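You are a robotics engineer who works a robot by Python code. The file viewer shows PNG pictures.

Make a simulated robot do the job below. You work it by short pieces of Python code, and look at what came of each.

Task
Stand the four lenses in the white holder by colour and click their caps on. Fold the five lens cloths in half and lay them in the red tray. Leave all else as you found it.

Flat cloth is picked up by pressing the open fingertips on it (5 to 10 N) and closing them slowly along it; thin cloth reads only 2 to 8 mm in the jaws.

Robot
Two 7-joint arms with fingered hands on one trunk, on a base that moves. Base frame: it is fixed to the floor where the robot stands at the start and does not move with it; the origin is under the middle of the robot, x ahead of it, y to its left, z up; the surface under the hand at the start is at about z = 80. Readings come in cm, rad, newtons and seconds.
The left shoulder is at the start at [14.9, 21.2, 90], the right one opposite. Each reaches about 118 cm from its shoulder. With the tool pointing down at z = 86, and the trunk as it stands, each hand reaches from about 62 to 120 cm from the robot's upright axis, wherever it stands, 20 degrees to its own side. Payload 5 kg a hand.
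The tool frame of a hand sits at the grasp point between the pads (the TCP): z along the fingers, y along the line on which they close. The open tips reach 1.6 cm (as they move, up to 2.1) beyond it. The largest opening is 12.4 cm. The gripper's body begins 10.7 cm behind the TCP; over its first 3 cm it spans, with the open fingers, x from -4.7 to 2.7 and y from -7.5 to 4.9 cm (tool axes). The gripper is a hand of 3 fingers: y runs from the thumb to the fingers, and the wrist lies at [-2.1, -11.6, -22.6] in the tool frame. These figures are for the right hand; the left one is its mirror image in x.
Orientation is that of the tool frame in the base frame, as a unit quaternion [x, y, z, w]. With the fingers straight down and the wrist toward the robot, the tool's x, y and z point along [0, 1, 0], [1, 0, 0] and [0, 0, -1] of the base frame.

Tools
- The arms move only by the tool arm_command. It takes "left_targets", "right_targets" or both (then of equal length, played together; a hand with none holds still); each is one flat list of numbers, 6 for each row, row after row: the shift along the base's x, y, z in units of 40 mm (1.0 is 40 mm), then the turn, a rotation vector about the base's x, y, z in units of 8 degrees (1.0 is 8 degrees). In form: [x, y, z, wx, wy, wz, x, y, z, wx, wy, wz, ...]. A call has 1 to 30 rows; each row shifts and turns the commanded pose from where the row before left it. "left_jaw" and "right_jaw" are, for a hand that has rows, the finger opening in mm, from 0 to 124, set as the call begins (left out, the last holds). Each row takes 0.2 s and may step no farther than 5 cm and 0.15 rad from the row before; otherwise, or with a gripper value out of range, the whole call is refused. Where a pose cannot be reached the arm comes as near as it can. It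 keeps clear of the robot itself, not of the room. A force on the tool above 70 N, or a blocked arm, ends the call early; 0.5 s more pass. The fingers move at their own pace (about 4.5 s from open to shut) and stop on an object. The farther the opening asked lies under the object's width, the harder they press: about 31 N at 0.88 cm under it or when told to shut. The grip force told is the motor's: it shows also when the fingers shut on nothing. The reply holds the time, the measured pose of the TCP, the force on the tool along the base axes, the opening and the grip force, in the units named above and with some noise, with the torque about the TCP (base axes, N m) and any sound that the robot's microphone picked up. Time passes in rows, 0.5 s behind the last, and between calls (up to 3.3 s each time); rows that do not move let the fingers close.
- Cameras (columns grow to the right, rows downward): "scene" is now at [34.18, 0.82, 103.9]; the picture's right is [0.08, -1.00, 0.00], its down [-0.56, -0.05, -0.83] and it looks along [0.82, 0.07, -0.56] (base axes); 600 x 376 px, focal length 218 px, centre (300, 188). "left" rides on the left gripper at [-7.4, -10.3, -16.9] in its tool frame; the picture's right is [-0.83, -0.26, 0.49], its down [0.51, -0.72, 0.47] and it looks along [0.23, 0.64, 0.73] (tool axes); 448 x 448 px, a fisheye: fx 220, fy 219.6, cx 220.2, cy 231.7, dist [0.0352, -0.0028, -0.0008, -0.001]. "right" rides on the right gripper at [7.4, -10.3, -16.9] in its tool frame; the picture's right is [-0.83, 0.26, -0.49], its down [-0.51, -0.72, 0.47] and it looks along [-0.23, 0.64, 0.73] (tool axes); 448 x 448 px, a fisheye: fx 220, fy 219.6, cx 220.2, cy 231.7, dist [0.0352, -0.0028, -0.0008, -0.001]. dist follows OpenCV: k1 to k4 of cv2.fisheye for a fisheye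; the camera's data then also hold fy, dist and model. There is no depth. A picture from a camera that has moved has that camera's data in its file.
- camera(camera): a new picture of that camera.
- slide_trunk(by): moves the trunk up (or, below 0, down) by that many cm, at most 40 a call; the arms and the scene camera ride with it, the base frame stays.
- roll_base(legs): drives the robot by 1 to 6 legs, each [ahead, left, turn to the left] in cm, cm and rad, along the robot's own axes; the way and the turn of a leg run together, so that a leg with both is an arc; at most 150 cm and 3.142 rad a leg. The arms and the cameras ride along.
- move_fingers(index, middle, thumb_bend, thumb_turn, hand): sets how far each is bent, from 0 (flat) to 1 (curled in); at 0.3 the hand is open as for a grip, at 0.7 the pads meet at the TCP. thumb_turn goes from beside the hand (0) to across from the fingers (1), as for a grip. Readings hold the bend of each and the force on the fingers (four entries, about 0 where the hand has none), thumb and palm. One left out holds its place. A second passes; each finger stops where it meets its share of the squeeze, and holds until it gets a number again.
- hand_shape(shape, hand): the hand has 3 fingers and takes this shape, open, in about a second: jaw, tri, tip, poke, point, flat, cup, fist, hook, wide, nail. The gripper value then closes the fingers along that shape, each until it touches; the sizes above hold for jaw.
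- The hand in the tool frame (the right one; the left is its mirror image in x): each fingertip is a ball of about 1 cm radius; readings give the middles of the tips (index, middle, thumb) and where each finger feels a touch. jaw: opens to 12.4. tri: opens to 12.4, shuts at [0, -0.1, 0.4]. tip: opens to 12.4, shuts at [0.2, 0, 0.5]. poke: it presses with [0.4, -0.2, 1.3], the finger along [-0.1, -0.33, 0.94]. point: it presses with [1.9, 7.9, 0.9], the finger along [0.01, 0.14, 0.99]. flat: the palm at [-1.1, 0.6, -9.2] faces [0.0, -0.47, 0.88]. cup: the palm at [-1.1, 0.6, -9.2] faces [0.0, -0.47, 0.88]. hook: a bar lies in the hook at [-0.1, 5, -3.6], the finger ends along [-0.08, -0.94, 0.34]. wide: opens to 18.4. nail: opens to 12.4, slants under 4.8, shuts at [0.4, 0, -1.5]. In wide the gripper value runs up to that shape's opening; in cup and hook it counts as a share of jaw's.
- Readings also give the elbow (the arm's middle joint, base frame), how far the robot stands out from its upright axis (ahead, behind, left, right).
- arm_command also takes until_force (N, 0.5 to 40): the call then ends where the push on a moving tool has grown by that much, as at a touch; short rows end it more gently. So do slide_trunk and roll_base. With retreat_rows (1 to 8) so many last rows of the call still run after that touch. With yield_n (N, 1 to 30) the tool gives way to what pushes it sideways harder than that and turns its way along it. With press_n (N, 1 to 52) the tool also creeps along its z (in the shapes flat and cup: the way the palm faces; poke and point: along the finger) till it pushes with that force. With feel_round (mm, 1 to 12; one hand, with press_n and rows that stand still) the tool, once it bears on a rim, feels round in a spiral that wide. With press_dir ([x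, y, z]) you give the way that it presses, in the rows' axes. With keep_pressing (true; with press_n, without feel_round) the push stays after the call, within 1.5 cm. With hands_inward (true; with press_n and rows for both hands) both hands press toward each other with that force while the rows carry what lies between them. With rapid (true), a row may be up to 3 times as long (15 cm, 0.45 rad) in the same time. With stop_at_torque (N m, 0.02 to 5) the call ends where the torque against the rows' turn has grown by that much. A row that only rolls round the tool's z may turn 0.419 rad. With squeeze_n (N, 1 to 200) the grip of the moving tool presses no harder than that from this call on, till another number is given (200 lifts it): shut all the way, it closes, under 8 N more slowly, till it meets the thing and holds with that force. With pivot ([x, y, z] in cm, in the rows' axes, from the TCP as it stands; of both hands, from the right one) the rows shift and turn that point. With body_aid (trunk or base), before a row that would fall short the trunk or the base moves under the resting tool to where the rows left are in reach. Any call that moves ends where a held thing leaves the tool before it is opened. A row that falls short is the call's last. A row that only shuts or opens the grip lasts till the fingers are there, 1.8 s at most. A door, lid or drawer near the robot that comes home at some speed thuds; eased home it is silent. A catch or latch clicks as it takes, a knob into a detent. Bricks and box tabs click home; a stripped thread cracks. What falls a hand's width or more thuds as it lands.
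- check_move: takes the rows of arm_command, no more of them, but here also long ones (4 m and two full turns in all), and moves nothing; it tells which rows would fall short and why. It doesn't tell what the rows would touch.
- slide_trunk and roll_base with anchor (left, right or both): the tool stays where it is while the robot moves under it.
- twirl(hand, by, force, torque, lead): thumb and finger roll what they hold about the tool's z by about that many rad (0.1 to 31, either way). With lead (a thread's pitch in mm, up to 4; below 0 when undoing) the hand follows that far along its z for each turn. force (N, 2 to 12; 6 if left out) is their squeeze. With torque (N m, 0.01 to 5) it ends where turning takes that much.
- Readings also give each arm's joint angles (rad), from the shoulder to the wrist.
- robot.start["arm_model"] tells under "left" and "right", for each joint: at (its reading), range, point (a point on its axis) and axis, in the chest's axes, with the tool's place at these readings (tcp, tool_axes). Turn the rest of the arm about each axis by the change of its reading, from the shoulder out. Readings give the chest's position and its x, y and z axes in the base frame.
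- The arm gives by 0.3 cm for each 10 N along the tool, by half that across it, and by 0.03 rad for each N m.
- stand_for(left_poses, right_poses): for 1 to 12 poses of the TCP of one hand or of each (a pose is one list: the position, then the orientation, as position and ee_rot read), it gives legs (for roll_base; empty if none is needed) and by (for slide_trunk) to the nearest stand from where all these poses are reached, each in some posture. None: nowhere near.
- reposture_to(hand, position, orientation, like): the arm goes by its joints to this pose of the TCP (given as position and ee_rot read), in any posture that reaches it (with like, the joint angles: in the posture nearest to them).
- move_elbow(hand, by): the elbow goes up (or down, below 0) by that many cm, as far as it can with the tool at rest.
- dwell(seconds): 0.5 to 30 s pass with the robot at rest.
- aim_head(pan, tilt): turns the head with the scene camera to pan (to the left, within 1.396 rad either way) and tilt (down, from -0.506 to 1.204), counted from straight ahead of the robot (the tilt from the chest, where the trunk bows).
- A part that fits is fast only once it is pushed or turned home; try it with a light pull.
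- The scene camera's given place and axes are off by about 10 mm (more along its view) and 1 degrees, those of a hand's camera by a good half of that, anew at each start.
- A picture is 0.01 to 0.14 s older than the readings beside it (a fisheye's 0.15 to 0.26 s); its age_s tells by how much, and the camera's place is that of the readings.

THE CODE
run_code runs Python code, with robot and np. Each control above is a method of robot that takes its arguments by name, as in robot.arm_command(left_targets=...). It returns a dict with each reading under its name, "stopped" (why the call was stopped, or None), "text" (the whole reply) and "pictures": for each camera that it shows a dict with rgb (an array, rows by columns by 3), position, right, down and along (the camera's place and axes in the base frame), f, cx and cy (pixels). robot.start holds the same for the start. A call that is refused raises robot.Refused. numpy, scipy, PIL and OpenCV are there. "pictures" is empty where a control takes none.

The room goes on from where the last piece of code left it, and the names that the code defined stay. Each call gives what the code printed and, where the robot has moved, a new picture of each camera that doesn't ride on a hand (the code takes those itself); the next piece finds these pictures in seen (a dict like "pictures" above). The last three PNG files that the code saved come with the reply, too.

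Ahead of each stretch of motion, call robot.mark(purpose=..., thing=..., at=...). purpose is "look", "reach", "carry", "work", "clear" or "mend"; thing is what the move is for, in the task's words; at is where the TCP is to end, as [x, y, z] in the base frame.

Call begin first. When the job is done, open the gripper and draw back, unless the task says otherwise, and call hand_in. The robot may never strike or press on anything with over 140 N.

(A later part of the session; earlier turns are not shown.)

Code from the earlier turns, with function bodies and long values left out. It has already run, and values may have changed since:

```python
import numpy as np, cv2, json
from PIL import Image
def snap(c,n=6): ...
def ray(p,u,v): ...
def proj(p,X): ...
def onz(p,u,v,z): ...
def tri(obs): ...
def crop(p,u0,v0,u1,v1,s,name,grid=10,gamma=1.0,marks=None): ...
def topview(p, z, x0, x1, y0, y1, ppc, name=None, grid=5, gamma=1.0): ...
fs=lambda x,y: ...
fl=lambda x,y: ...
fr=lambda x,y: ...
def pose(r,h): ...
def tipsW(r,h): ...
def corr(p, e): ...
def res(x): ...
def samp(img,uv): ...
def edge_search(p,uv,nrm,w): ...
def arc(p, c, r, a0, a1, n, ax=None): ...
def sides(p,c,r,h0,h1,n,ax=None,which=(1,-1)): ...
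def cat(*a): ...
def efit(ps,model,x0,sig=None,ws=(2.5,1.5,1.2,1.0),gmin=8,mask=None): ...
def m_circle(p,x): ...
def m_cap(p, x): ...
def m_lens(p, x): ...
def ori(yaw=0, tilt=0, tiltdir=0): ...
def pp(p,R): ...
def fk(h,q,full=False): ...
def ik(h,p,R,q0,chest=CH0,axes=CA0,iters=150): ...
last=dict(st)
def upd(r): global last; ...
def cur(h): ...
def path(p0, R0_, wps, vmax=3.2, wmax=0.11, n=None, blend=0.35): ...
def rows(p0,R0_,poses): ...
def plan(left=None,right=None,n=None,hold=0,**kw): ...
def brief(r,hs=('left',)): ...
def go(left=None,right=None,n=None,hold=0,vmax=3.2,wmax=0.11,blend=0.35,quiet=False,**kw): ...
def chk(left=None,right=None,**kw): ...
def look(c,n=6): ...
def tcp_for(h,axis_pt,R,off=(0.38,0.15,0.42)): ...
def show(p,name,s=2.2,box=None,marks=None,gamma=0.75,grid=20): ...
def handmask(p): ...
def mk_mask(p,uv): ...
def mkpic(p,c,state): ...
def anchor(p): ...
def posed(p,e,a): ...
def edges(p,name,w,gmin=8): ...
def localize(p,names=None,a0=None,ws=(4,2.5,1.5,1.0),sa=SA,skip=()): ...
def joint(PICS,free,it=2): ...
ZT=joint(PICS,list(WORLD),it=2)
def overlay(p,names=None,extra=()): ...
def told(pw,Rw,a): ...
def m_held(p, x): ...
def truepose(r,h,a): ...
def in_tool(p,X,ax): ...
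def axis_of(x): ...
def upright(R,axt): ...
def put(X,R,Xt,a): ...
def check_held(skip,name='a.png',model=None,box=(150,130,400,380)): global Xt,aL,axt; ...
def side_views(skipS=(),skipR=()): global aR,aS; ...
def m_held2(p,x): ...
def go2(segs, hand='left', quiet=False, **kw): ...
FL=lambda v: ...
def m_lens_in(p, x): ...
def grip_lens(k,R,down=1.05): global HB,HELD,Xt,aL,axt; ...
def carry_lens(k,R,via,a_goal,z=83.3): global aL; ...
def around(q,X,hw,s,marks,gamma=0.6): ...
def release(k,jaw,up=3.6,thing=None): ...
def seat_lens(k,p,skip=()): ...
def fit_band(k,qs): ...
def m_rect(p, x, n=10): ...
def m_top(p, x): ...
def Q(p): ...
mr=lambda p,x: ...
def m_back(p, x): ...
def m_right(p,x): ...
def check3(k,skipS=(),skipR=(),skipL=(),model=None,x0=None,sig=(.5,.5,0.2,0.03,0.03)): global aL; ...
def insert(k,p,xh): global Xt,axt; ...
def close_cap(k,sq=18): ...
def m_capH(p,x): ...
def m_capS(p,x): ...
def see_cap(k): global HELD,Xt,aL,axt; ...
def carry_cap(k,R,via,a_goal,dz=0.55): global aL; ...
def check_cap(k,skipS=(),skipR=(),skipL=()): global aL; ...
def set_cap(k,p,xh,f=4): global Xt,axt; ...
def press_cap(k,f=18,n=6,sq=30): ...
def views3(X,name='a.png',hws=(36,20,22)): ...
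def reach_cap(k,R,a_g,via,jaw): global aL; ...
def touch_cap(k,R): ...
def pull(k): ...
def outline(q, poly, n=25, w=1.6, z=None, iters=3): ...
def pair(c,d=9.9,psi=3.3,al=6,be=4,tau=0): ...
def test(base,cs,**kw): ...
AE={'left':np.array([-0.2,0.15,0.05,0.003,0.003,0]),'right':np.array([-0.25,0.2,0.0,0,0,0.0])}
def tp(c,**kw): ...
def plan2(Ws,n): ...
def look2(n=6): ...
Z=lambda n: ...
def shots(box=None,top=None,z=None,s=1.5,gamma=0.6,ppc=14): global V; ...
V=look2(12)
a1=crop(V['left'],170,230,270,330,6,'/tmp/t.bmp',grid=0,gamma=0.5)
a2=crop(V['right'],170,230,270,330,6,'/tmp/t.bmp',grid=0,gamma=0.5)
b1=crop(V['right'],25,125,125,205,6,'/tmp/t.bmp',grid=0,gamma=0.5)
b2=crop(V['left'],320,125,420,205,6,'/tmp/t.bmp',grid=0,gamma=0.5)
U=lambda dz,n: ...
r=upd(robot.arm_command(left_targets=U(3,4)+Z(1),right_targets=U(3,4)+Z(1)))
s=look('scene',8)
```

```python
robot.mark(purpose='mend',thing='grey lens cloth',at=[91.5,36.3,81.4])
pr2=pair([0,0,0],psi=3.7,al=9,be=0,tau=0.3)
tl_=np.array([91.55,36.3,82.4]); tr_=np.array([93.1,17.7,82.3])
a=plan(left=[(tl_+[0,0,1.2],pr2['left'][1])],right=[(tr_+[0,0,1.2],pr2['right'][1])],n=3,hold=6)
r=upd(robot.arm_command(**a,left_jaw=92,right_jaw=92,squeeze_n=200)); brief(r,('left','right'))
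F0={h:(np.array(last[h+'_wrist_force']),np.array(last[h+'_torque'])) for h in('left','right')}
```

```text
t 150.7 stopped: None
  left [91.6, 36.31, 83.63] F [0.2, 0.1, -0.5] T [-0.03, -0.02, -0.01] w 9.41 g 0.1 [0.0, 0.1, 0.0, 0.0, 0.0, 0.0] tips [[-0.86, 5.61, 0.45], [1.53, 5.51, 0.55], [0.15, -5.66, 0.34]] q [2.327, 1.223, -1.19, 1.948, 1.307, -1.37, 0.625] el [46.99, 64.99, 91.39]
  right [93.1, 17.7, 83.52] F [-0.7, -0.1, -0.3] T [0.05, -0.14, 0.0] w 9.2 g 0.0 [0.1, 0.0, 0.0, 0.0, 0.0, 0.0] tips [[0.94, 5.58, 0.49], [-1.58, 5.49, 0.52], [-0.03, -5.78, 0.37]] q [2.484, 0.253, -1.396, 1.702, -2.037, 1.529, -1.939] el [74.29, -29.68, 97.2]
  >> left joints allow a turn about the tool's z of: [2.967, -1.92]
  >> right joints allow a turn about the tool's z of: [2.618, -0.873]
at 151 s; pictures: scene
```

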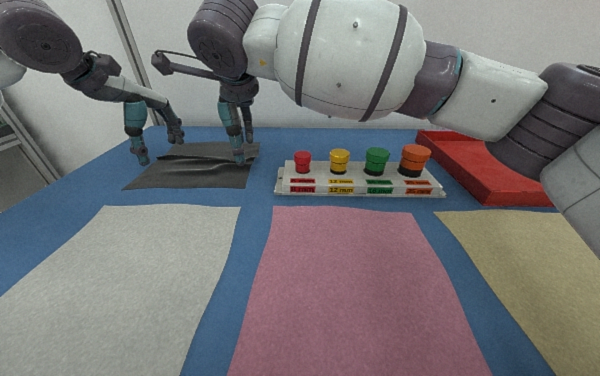

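```python
def load(r=None):
    r=r or last
    for h in('left','right'):
        F=np.array(r[h+'_wrist_force'])-F0[h][0]; T=np.array(r[h+'_torque'])-F0[h][1]
        # contact 1.4 cm under the TCP
        x=(-T[1]*100-1.4*F[0])/max(F[2],0.5); y=(T[0]*100-1.4*F[1])/max(F[2],0.5)
        print('  ',h,'F',F.round(1),'centre of pressure x,y',round(x,1),round(y,1))
r=upd(robot.arm_command(left_targets=U(-1.8,2),right_targets=U(-1.9,2)))
r=upd(robot.arm_command(left_targets=Z(5),right_targets=Z(5),press_n=9)); brief(r,('left','right')); load()
```

```text
t 153.9 stopped: None
  left [91.48, 36.39, 81.41] F [0.2, 1.2, 8.1] T [0.01, 0.15, -0.07] w 8.87 g 0.8 [0.1, 0.0, 0.0, 0.0, 0.0, 0.1] tips [[-0.75, 5.35, 0.55], [1.64, 5.46, 0.32], [0.09, -5.75, 0.35]] q [2.286, 1.236, -1.196, 1.963, 1.283, -1.337, 0.632] el [46.51, 65.2, 90.61]
  right [93.05, 17.65, 81.12] F [0.1, 0.9, 8.7] T [-0.08, 0.1, -0.04] w 8.87 g 0.0 [0.0, 2.5, 0.1, 0.0, 0.1, 0.0] tips [[0.94, 5.58, 0.49], [-1.54, 5.47, 0.34], [0.05, -5.71, 0.28]] q [2.456, 0.257, -1.415, 1.71, -2.058, 1.511, -1.927] el [74.48, -29.91, 95.91]
  >> left joints allow a turn about the tool's z of: [3.316, -2.443]
  >> right joints allow a turn about the tool's z of: [5.236, -0.873]
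   left F [0.  1.1 8.6] centre of pressure x,y -2.0 0.3
   right F [0.8 1.  9. ] centre of pressure x,y -2.8 -1.6
at 154 s; pictures: scene
```

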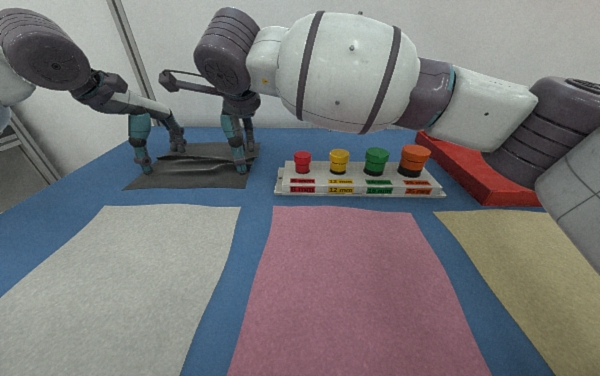

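```python
def TILT(deg): return [0,0,0,0,-deg/8,0]
r=upd(robot.arm_command(left_targets=TILT(-0.45)+Z(5),right_targets=TILT(-0.6)+Z(5),press_n=9,left_jaw=55,right_jaw=55)); brief(r,('left','right')); load()
shots(top=(74,112,8,46),ppc=16)
```

```text
t 155.2 stopped: stopped in row 4 (left hand): the held thing left the tool; the commanded pose is now the measured one
  left [91.68, 36.28, 81.5] F [1.5, 0.1, 5.9] T [-0.03, 0.03, 0.01] w 5.49 g 0.0 [0.0, 0.0, 0.0, 0.1, 3.6, 0.1] tips [[-0.83, 4.17, 0.54], [1.51, 3.69, 0.54], [-0.04, -3.7, 0.26]] q [2.285, 1.234, -1.192, 1.96, 1.285, -1.335, 0.634] el [46.61, 65.18, 90.6]
  right [93.27, 17.63, 81.21] F [0.3, 0.2, 1.2] T [0.05, -0.03, 0.04] w 6.6 g 2.8 [0.0, 0.1, 0.0, 0.0, 0.0, 0.1] tips [[0.8, 3.83, 0.57], [-1.52, 3.94, 0.52], [-0.01, -4.91, 0.34]] q [2.457, 0.257, -1.414, 1.703, -2.053, 1.513, -1.932] el [74.5, -29.9, 96.02]
  >> left joints allow a turn about the tool's z of: [3.316, -2.443]
  >> right joints allow a turn about the tool's z of: [5.236, -0.873]
  >> stopped in row 4 (left hand): the held thing left the tool; the commanded pose is now the measured one
   left F [1.3 0.  6.4] centre of pressure x,y -1.1 0.0
   right F [1.  0.3 1.5] centre of pressure x,y -8.3 -0.3
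at 156 s; pictures: scene, a.png, b.png
```

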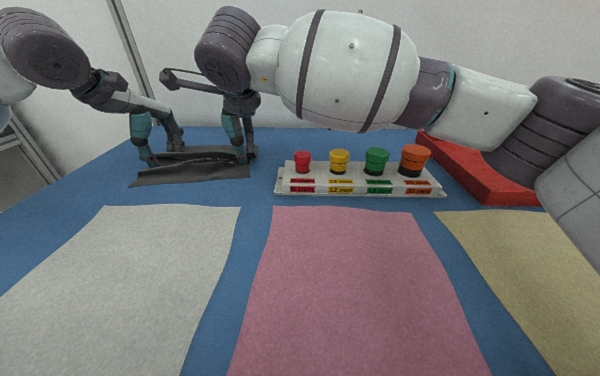

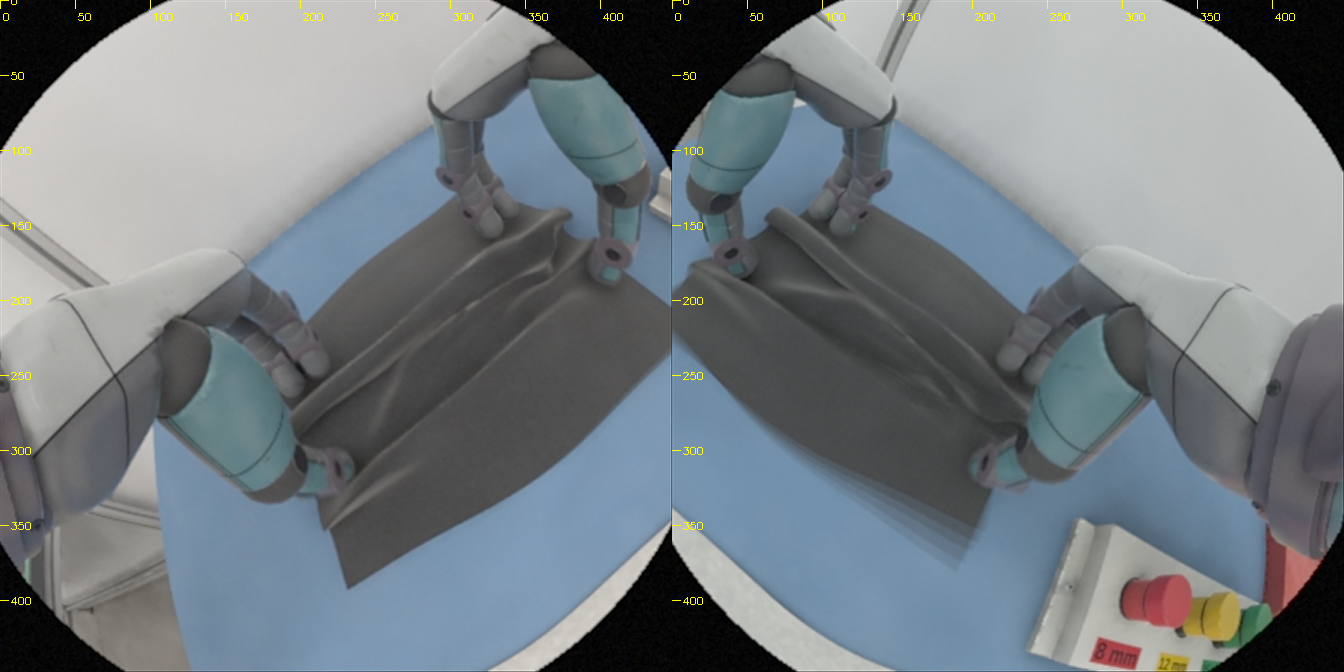

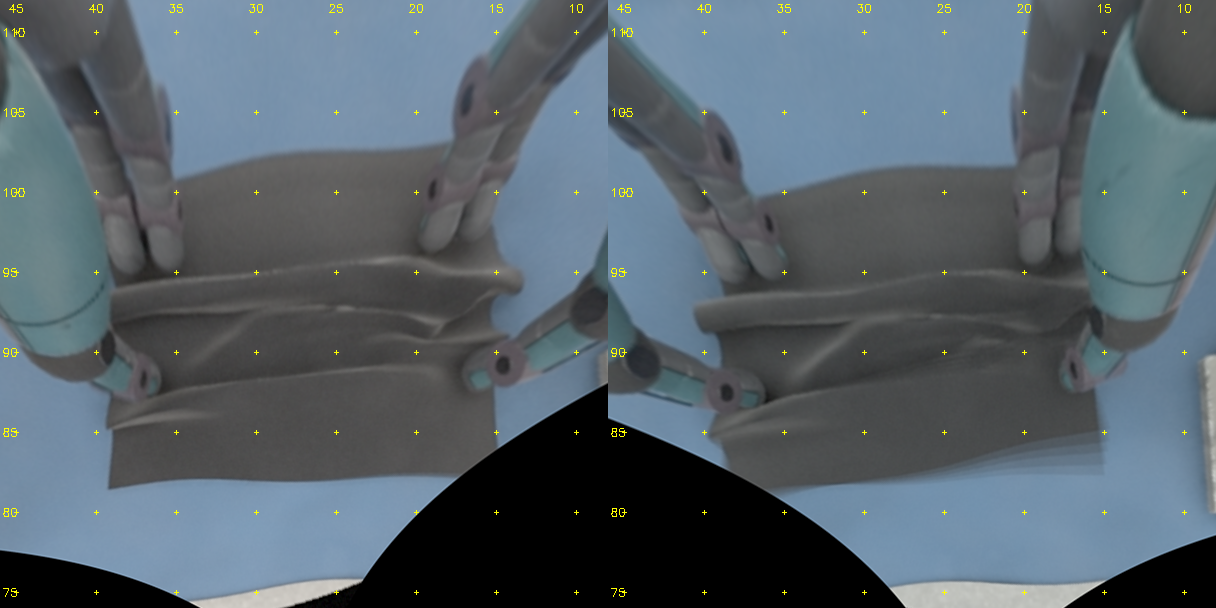

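```python
shots(top=(74,112,8,46),ppc=16)
s=look('scene',8); _=crop(s,110,110,280,200,7,'c.png',grid=0,gamma=0.6)
print(robot.camera(camera='scene')['text'])
r=robot.check_move(left_targets=Z(1),right_targets=Z(1)); print(r['text'])
```

```text
taken
every row is in reach
left fingertips at the last pose, as now bent (base frame): [[95.3, 35.2, 80.7], [95.6, 37.6, 80.7], [87.8, 36.7, 80.7]]
right fingertips at the last pose, as now bent (base frame): [[96.8, 19.3, 80.6], [97.8, 17.1, 80.6], [89.3, 16.8, 80.7]]
at 157 s; pictures: scene, a.png, b.png, c.png
```

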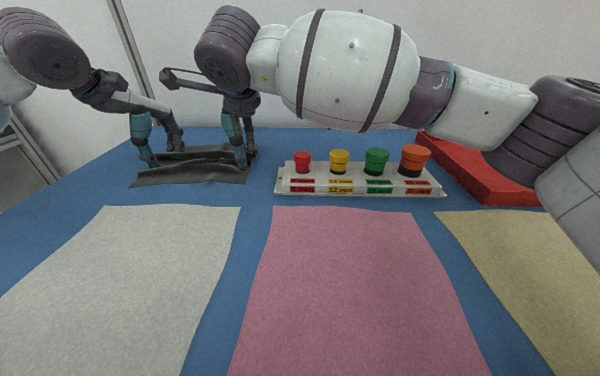

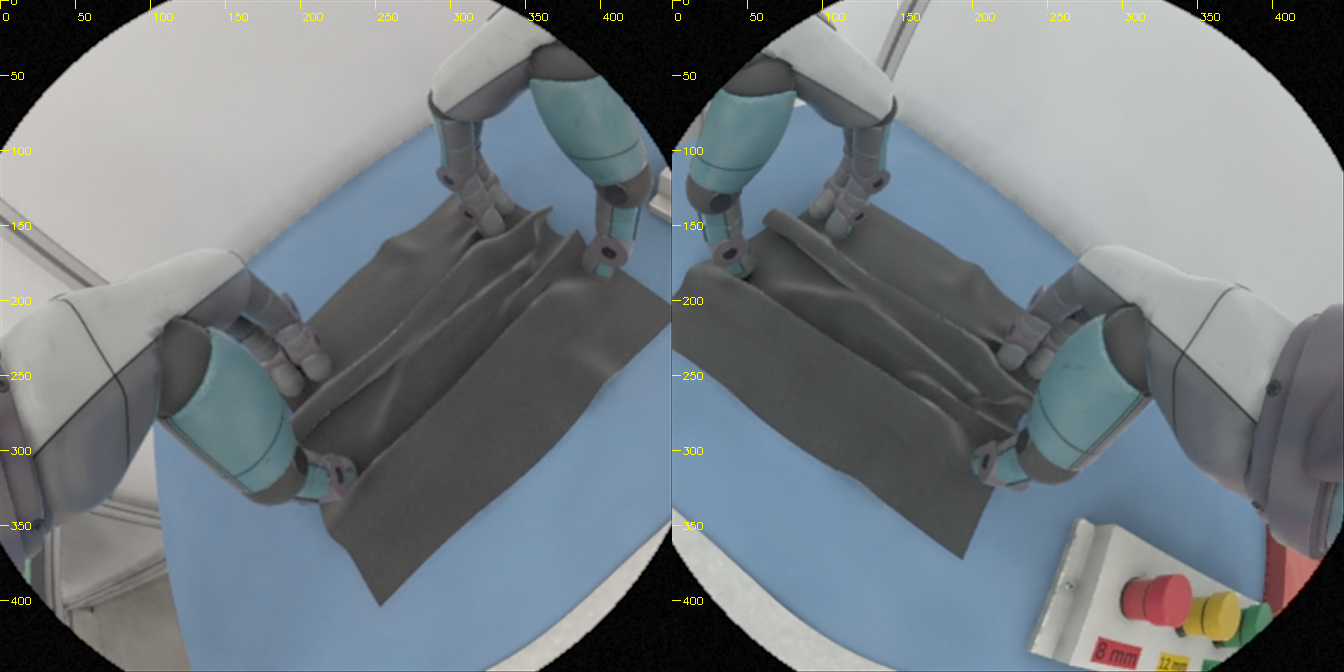

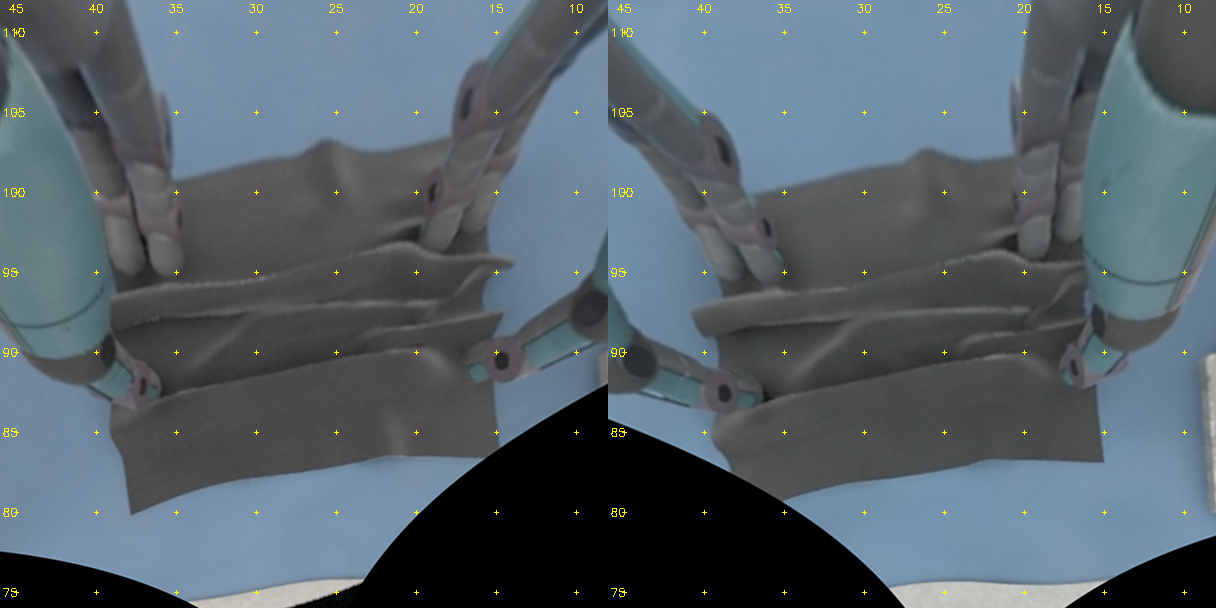

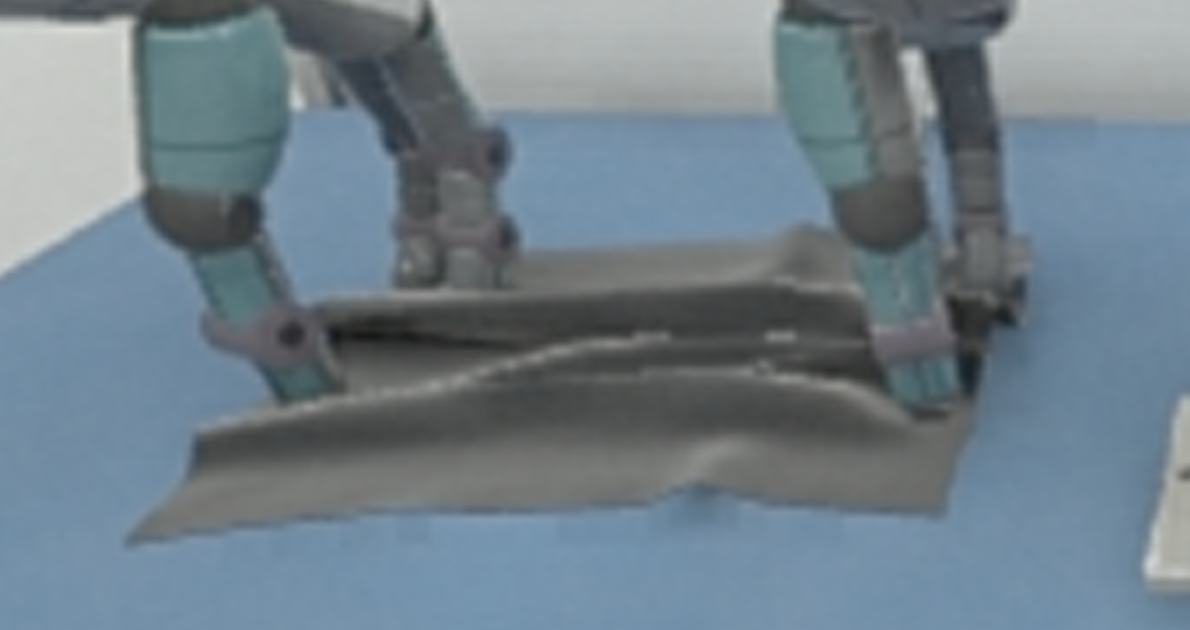

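```python
robot.mark(purpose='work',thing='grey lens cloth',at=FL(cur('left')[0]))
r=upd(robot.arm_command(left_targets=Z(2),right_targets=Z(2),press_n=7)); brief(r,('left','right')); load()
r=upd(robot.arm_command(left_targets=Z(6),right_targets=Z(6),press_n=7,left_jaw=0,right_jaw=0)); brief(r,('left','right')); load()
shots(top=(74,112,8,46),ppc=16)
s=look('scene',8); _=crop(s,110,110,280,200,7,'c.png',grid=0,gamma=0.6)
```

```text
t 158.3 stopped: None
  left [91.61, 36.3, 81.47] F [0.5, 0.8, 5.8] T [-0.02, -0.1, 0.05] w 5.56 g 0.0 [0.1, 0.0, 0.1, 0.0, 1.4, 0.1] tips [[-0.79, 3.73, 0.51], [1.42, 3.82, 0.45], [0.01, -3.92, 0.3]] q [2.286, 1.232, -1.192, 1.96, 1.285, -1.339, 0.635] el [46.71, 65.21, 90.69]
  right [93.22, 17.63, 81.26] F [1.1, 1.0, 6.5] T [-0.07, -0.08, 0.0] w 5.46 g 0.1 [0.0, 0.0, 0.0, 0.0, 0.0, 0.0] tips [[0.77, 3.72, 0.54], [-1.58, 3.8, 0.48], [-0.02, -3.84, 0.4]] q [2.457, 0.257, -1.414, 1.703, -2.053, 1.513, -1.932] el [74.5, -29.9, 96.02]
  >> left joints allow a turn about the tool's z of: [3.316, -2.443]
  >> right joints allow a turn about the tool's z of: [5.236, -0.873]
   left F [0.3 0.7 6.3] centre of pressure x,y 1.2 0.0
   right F [1.8 1.1 6.8] centre of pressure x,y -1.3 -2.0
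t 162.7 stopped: None
  left [91.57, 36.34, 81.39] F [2.3, 3.4, 8.9] T [-0.17, -0.17, 0.05] w 1.17 g 31.3 [6.4, 0.1, 0.0, 0.0, 0.1, 0.1] tips [[-0.9, 1.21, 0.43], [1.55, 1.56, 0.23], [0.0, -0.54, 0.01]] q [2.279, 1.237, -1.19, 1.965, 1.281, -1.328, 0.635] el [46.4, 65.3, 90.61]
  right [93.25, 17.61, 81.24] F [1.6, -2.0, 8.0] T [-0.02, -0.06, -0.03] w 0.57 g 30.8 [0.1, 0.0, 0.0, 0.0, 0.1, 0.0] tips [[1.01, 0.79, 0.61], [-1.52, 1.48, 0.45], [0.03, -1.06, 0.16]] q [2.456, 0.257, -1.414, 1.703, -2.054, 1.511, -1.93] el [74.52, -29.89, 95.89]
  >> left joints allow a turn about the tool's z of: [3.316, -2.443]
  >> right joints allow a turn about the tool's z of: [5.236, -0.873]
   left F [2.1 3.3 9.4] centre of pressure x,y 1.3 -2.0
   right F [ 2.3 -1.9  8.3] centre of pressure x,y -1.4 -0.5
at 163 s; pictures: scene, a.png, b.png, c.png
```

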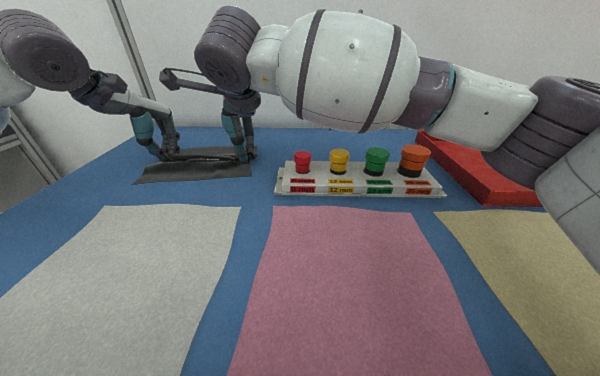

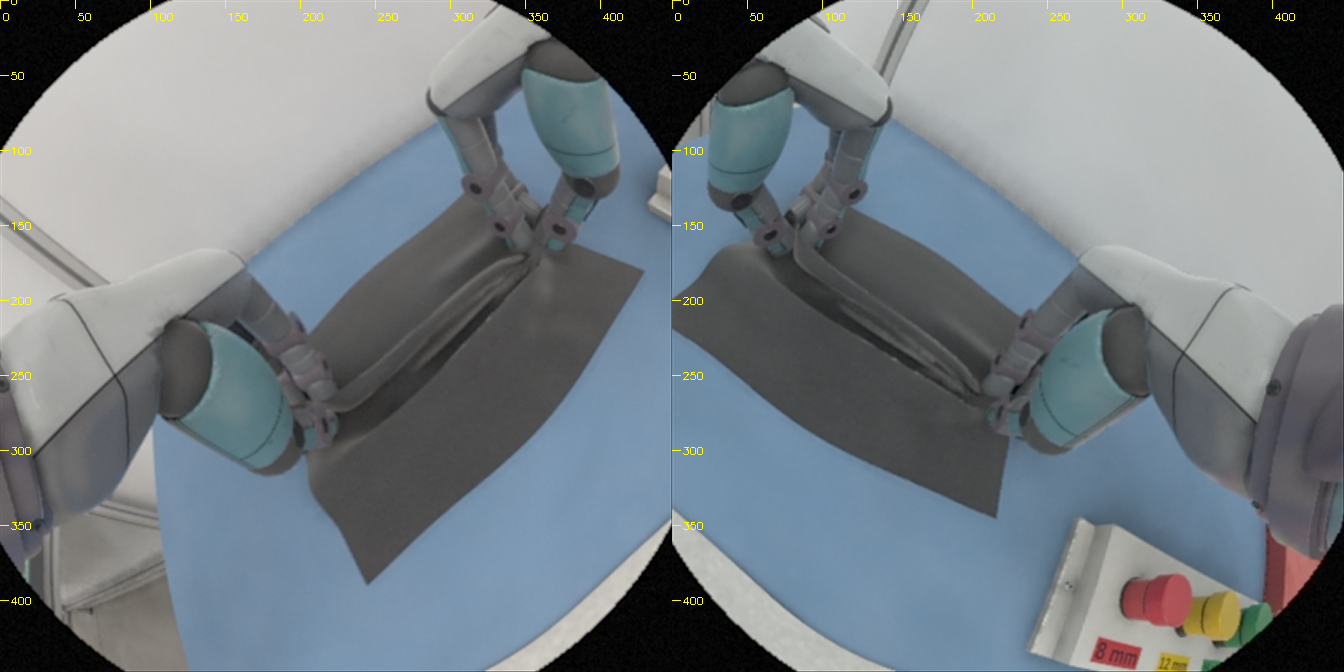

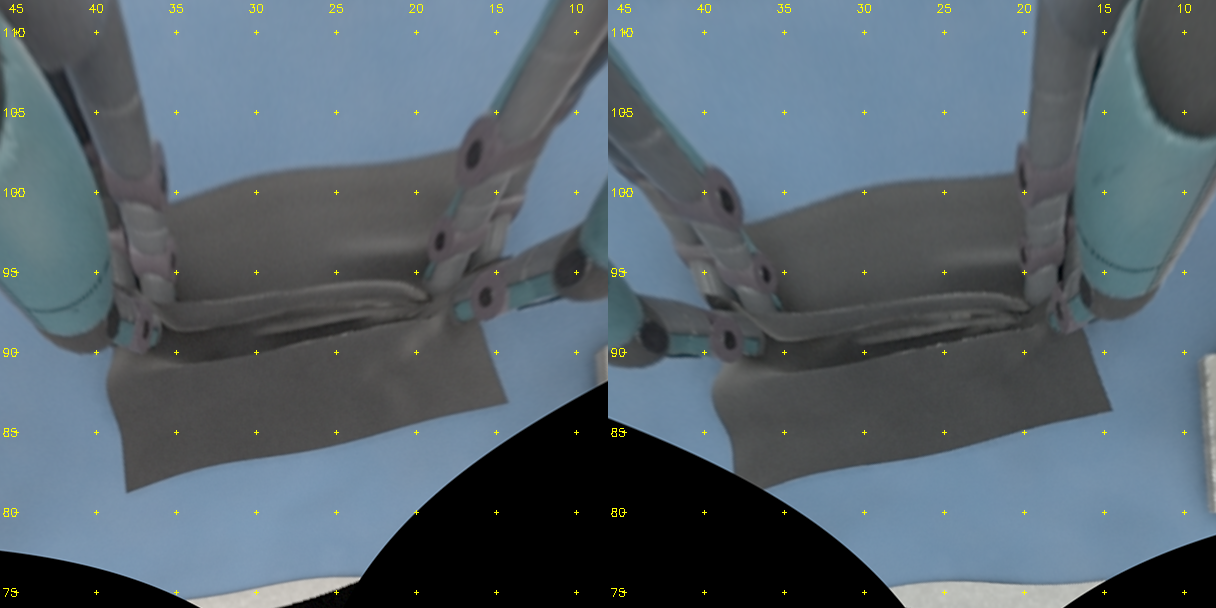

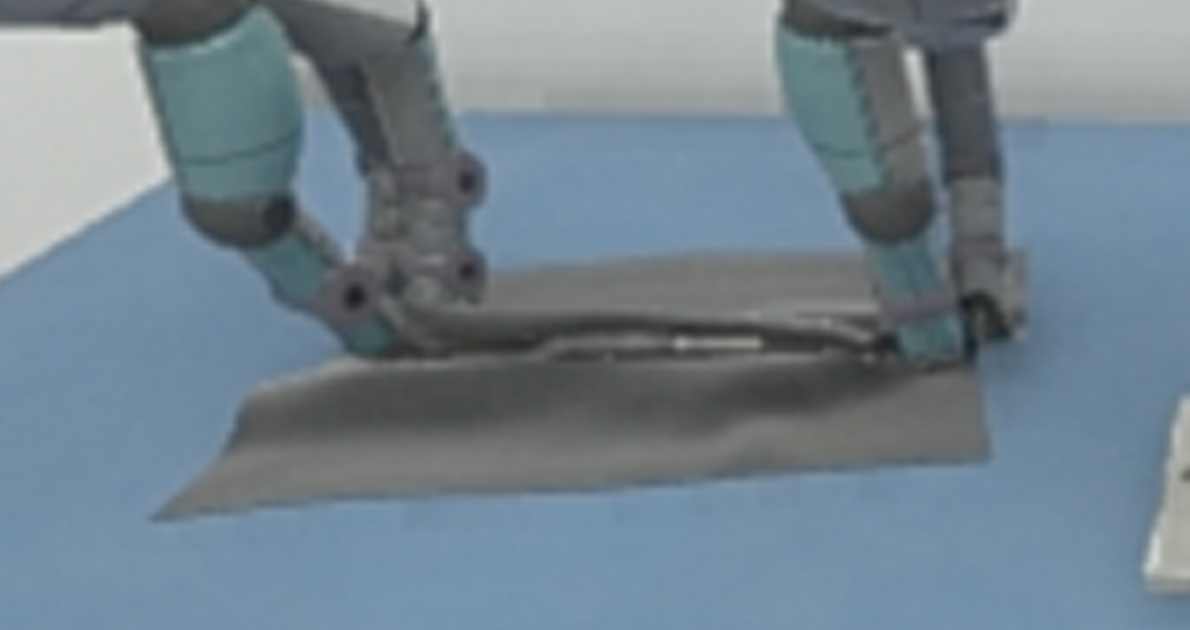

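```python
robot.mark(purpose='mend',thing='grey lens cloth',at=FL(cur('left')[0]+[0.7,0,0]))
n=18
r=upd(robot.arm_command(left_targets=[0.75/4/n,0,0,0,0,0]*n+Z(2),right_targets=[-1.4/4/n,0,0,0,0,0]*n+Z(2),press_n=6,left_jaw=108,right_jaw=112)); brief(r,('left','right')); load()
```

```text
t 167.7 stopped: None
  left [92.26, 36.3, 81.42] F [-3.6, 0.8, 6.4] T [0.0, -0.07, -0.01] w 9.83 g 0.4 [0.1, 0.1, 0.0, 0.0, 0.0, 0.0] tips [[-0.81, 5.8, 0.49], [1.47, 5.55, 0.33], [-0.05, -6.18, 0.31]] q [2.278, 1.222, -1.187, 1.946, 1.276, -1.337, 0.627] el [47.1, 64.99, 90.5]
  right [91.87, 17.65, 81.18] F [3.0, -0.2, 4.6] T [-0.04, -0.14, 0.01] w 10.09 g 0.6 [0.0, 0.0, 0.0, 0.0, 0.0, 0.1] tips [[0.8, 5.99, 0.52], [-1.59, 6.6, 0.36], [-0.04, -5.6, 0.37]] q [2.457, 0.26, -1.414, 1.74, -2.054, 1.527, -1.904] el [74.41, -30.09, 95.99]
  >> left joints allow a turn about the tool's z of: [3.316, -2.443]
  >> right joints allow a turn about the tool's z of: [5.236, -0.873]
   left F [-3.8  0.7  6.9] centre of pressure x,y 1.5 0.3
   right F [ 3.7 -0.1  4.9] centre of pressure x,y -1.1 -1.8
at 168 s; pictures: scene
```

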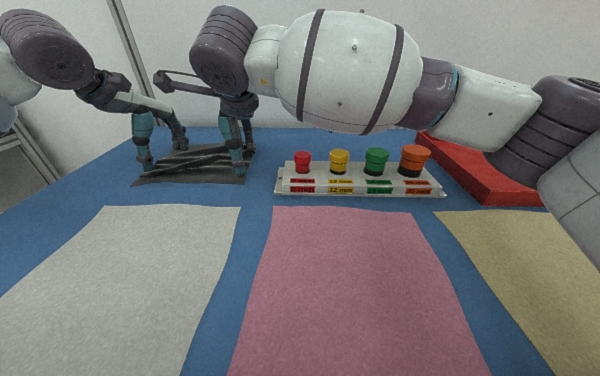

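```python
shots(top=(72,112,8,46),ppc=16)
s=look('scene',8); _=crop(s,110,110,280,200,7,'c.png',grid=0,gamma=0.6)
```

```text
at 168 s; pictures: a.png, b.png, c.png
```

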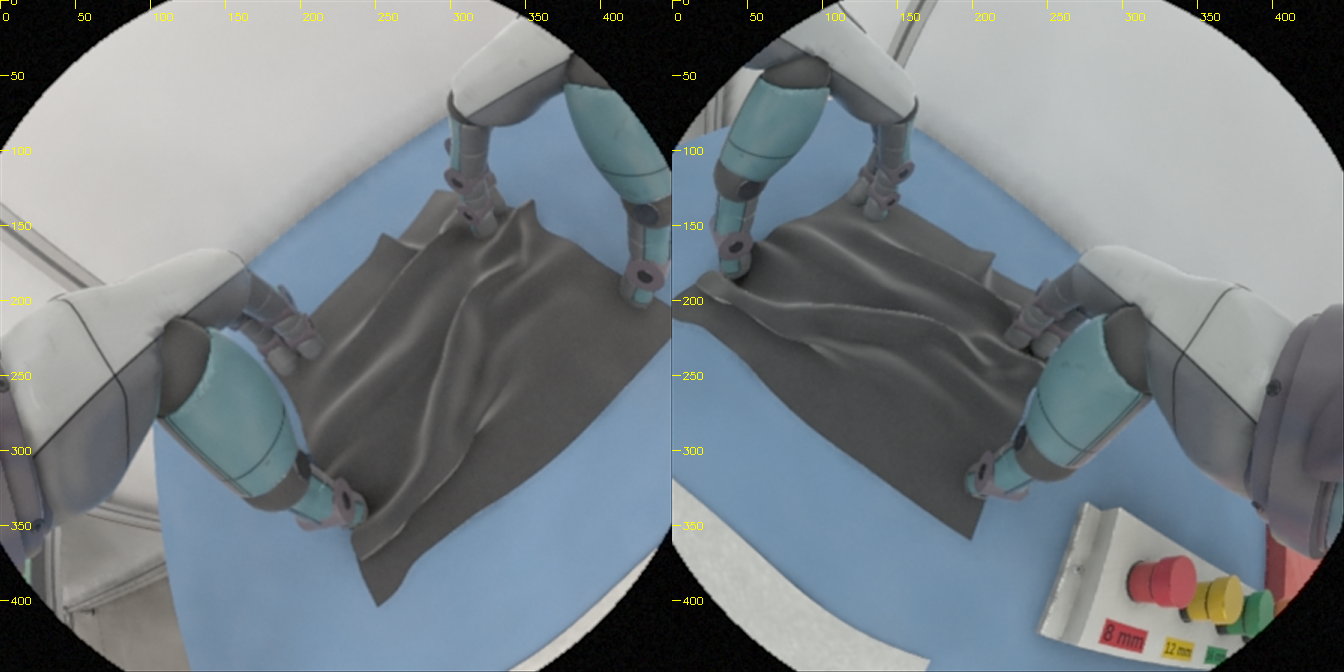

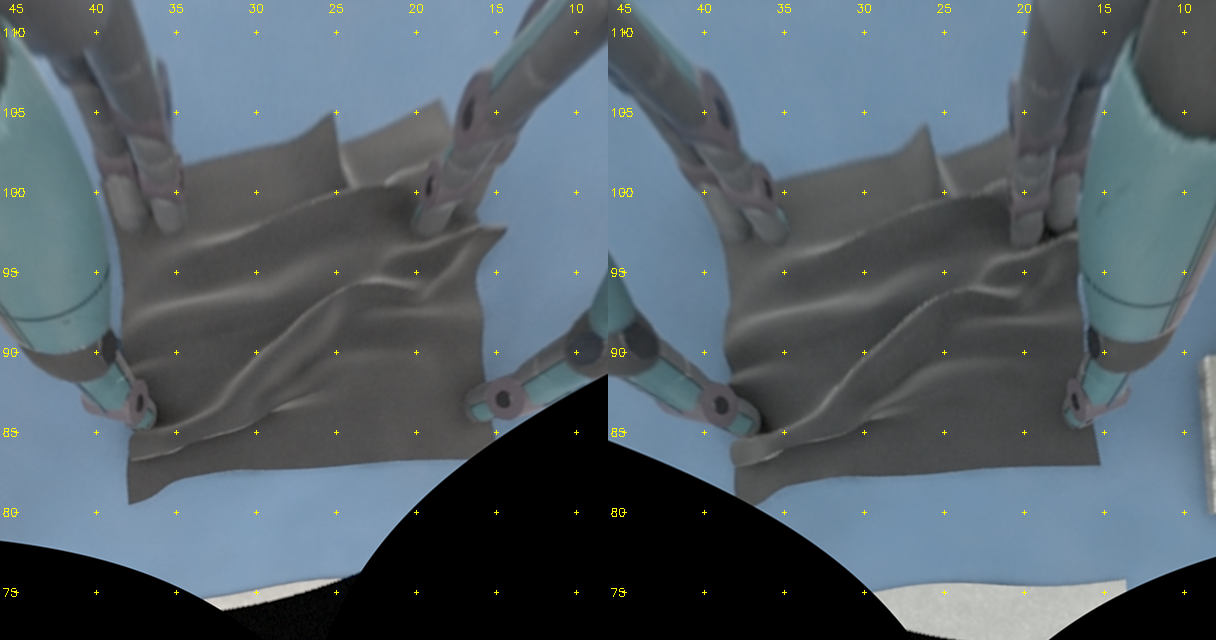

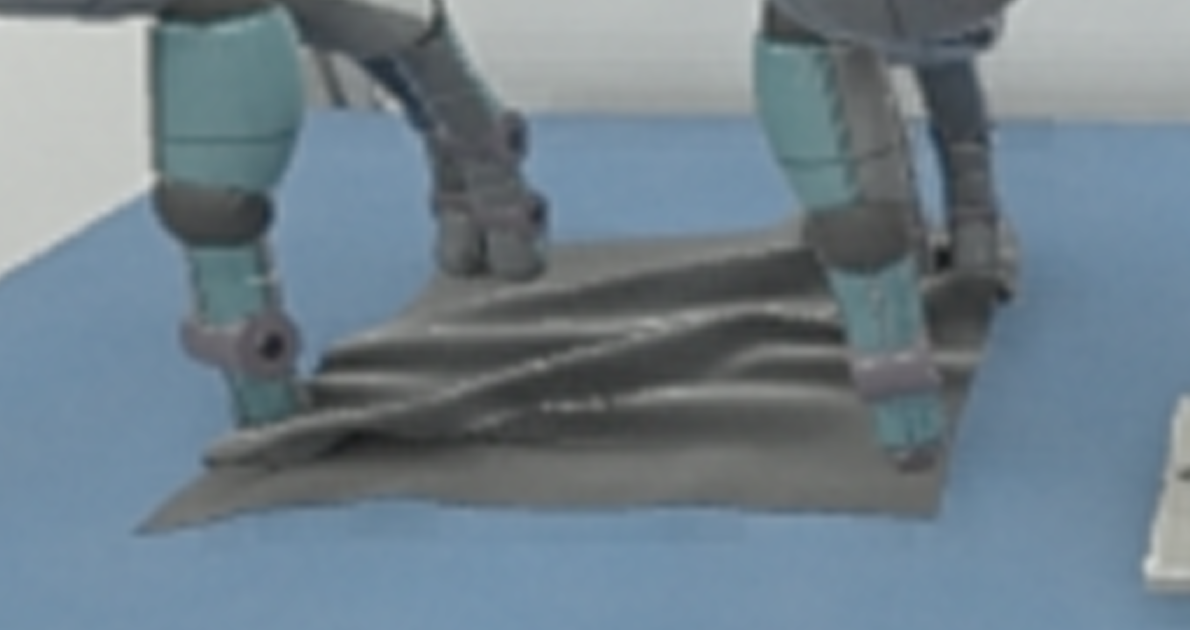

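```python
robot.mark(purpose='mend',thing='grey lens cloth',at=[95,36.8,82])
prT=pair([0,0,0],psi=3.7,al=9,be=0,tau=-10)
pl,Rl=cur('left'); pr_,Rr=cur('right')
r=go(left=[(pl+[0,0,3],Rl),(np.array([94.5,36.8,85.5]),prT['left'][1])],right=[(pr_+[0,0,3],Rr),(np.array([97.5,17.9,85.3]),prT['right'][1])],n=9,hold=2,left_jaw=52,right_jaw=52)
AE['right']=np.array([-0.25,0.2,0.3,0,0,0.]); AE['left']=np.array([-0.2,0.15,0.1,0.003,0.003,0])
F0={h:(np.array(last[h+'_wrist_force']),np.array(last[h+'_torque'])) for h in('left','right')}
shots(top=(74,112,8,46),ppc=16)
s=look('scene',8); _=crop(s,110,110,280,200,7,'c.png',grid=0,gamma=0.6)
```

```text
t 168.9 stopped: stopped in row 4 (left hand): the held thing left the tool; the commanded pose is now the measured one
  left [92.59, 36.34, 83.73] F [0.0, 0.2, -0.7] T [-0.05, -0.06, -0.01] w 4.86 g 0.1 [0.0, 0.0, 0.1, 0.0, 0.0, 0.0] tips [[-0.8, 3.52, 0.53], [1.51, 3.46, 0.53], [-0.05, -3.51, 0.39]] q [2.304, 1.199, -1.161, 1.915, 1.309, -1.389, 0.607] el [48.09, 64.5, 90.99]
  right [92.29, 17.66, 83.61] F [-0.3, 0.2, 0.1] T [-0.05, -0.04, -0.03] w 3.51 g 0.1 [0.1, 0.0, 0.0, 0.0, 0.0, 0.1] tips [[0.9, 2.79, 0.52], [-1.61, 3.03, 0.56], [-0.04, -2.6, 0.35]] q [2.484, 0.253, -1.389, 1.707, -2.012, 1.546, -1.934] el [74.29, -29.71, 97.3]
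  >> left joints allow a turn about the tool's z of: [2.967, -1.92]
  >> right joints allow a turn about the tool's z of: [2.618, -0.873]
  >> stopped in row 4 (left hand): the held thing left the tool; the commanded pose is now the measured one
at 169 s; pictures: scene, a.png, b.png, c.png
```

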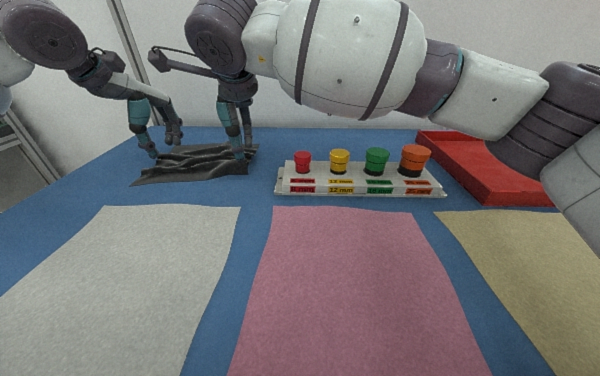

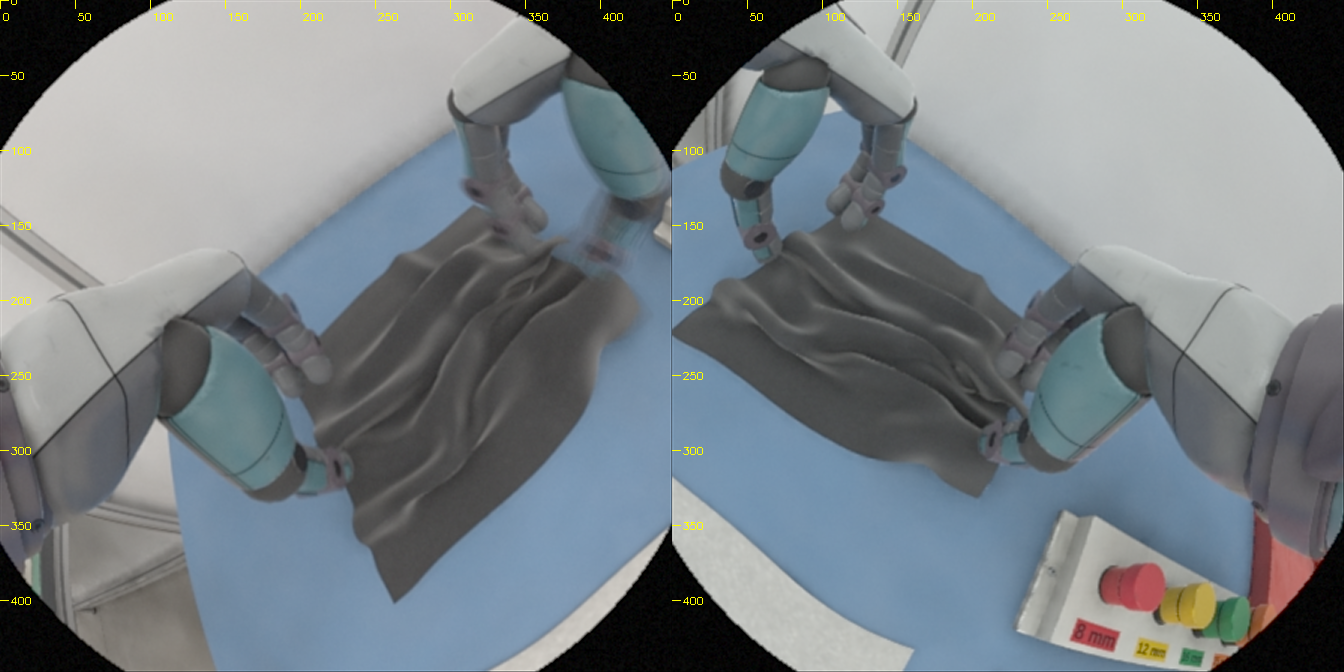

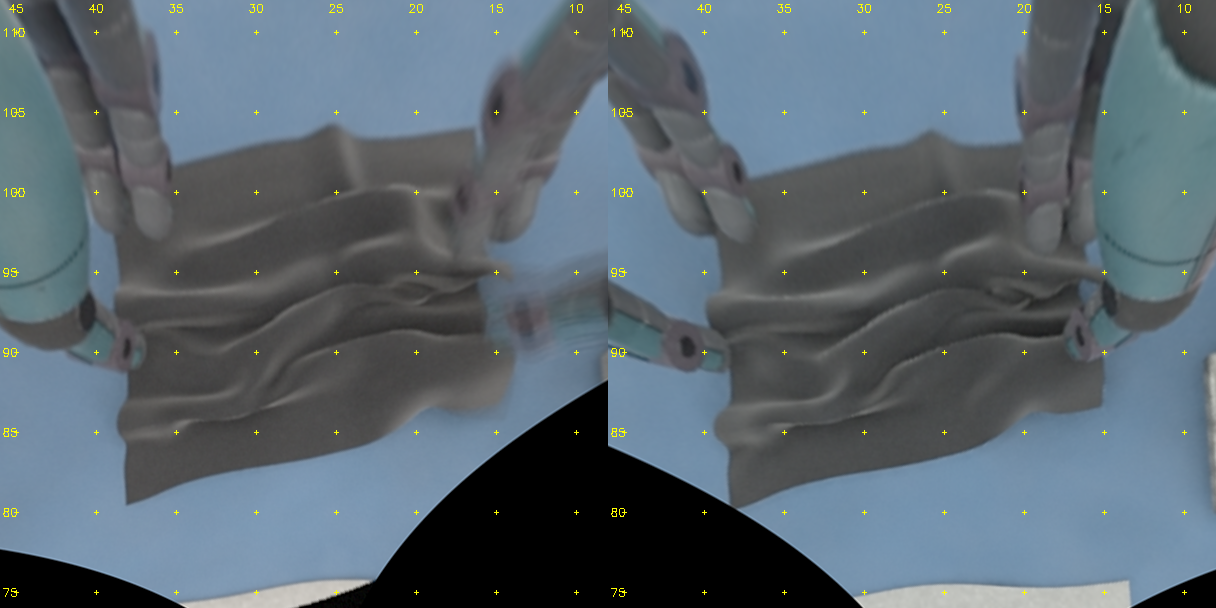

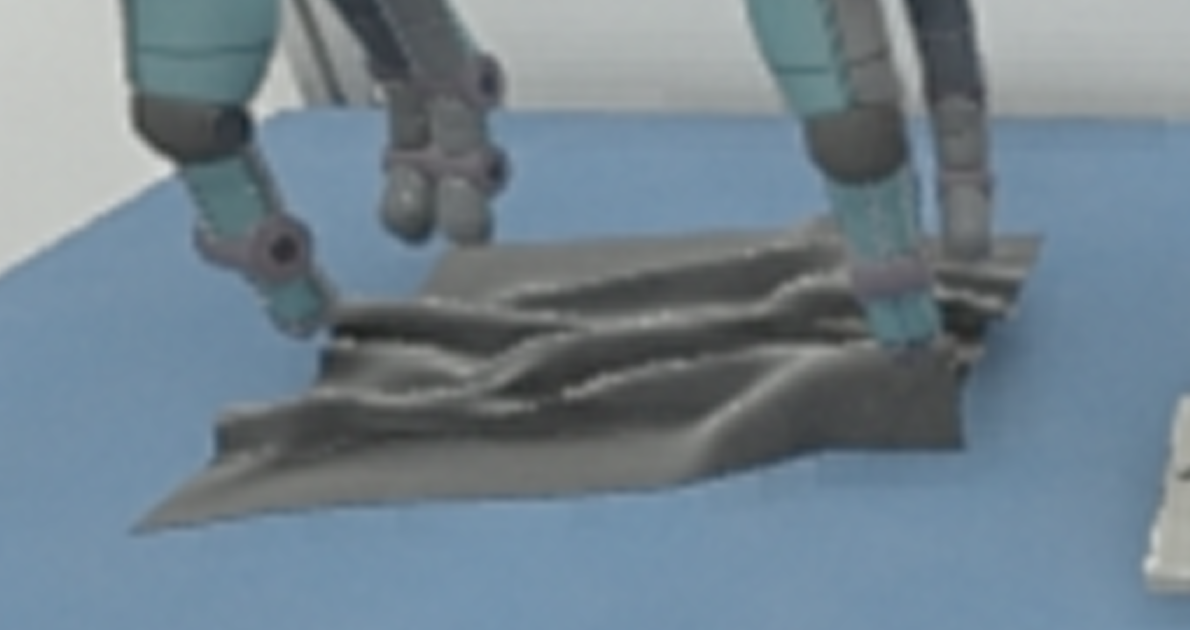

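```python
robot.mark(purpose='mend',thing='grey lens cloth',at=[104.5,37.3,82])
prT=pair([0,0,0],psi=3.7,al=9,be=0,tau=-8)
def at_fingers(h,X,R,w=5.2):
    o=np.array([0.35*(1 if h=='left' else -1),w/2+1.0,0.52])
    return np.array(X,float)-R.apply(o)-AE[h][:3]
fl=at_fingers('left',[98.6,36.3,ZT+1.15],prT['left'][1]); fr_=at_fingers('right',[102.2,18.9,ZT+1.15],prT['right'][1])
print(fl,fr_)
r=go(left=[(fl+[-0.3,0,2.5],prT['left'][1]),(fl+[0,0,0.4],prT['left'][1])],right=[(fr_+[-0.6,0,3.2],prT['right'][1]),(fr_+[0,0,0.4],prT['right'][1])],n=7)
F0={h:(np.array(last[h+'_wrist_force']),np.array(last[h+'_torque'])) for h in('left','right')}
r=upd(robot.arm_command(left_targets=Z(4),right_targets=Z(4),press_n=5)); brief(r,('left','right')); load()
shots(top=(74,116,8,46),ppc=16)
```

```text
[95.29  36.141 82.116] [98.968 18.257 81.916]
t 171.1 stopped: None
  left [95.2, 36.17, 82.52] F [0.0, 0.3, -0.4] T [-0.06, -0.02, -0.01] w 4.89 g 0.1 [0.1, 0.1, 0.1, 0.1, 0.0, 0.1] tips [[-0.8, 3.52, 0.53], [1.51, 3.46, 0.53], [-0.05, -3.51, 0.39]] q [2.307, 1.096, -1.169, 1.758, 1.365, -1.484, 0.545] el [52.39, 62.19, 90.9]
  right [98.99, 18.28, 82.35] F [-0.3, 0.1, 0.0] T [-0.01, -0.05, -0.01] w 5.04 g 0.0 [0.1, 0.0, 0.0, 0.1, 0.0, 0.0] tips [[0.91, 3.58, 0.49], [-1.53, 3.57, 0.48], [0.0, -3.72, 0.37]] q [2.461, 0.176, -1.382, 1.422, -1.922, 1.504, -2.128] el [74.99, -26.1, 96.39]
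  >> left joints allow a turn about the tool's z of: [2.443, -1.047]
  >> right joints allow a turn about the tool's z of: [1.745, -0.698]
t 172.2 stopped: None
  left [95.14, 36.17, 81.89] F [0.4, 0.1, 3.6] T [0.0, -0.12, -0.01] w 4.94 g 0.1 [0.3, 0.0, 0.0, 0.0, 0.1, 0.0] tips [[-0.8, 3.52, 0.53], [1.49, 3.61, 0.44], [-0.03, -3.7, 0.41]] q [2.295, 1.103, -1.169, 1.768, 1.356, -1.471, 0.546] el [52.2, 62.41, 90.58]
  right [98.8, 18.27, 81.69] F [1.0, 0.7, 3.3] T [-0.01, -0.16, 0.0] w 5.07 g 0.1 [0.0, 0.0, 0.0, 0.1, 0.0, 0.0] tips [[0.91, 3.58, 0.49], [-1.53, 3.57, 0.48], [0.0, -3.72, 0.37]] q [2.454, 0.182, -1.388, 1.435, -1.929, 1.497, -2.119] el [74.97, -26.3, 96.0]
  >> left joints allow a turn about the tool's z of: [2.618, -1.047]
  >> right joints allow a turn about the tool's z of: [1.745, -0.698]
   left F [ 0.4 -0.2  4. ] centre of pressure x,y 2.4 1.6
   right F [1.3 0.6 3.3] centre of pressure x,y 2.8 -0.3
at 172 s; pictures: scene, a.png, b.png
```

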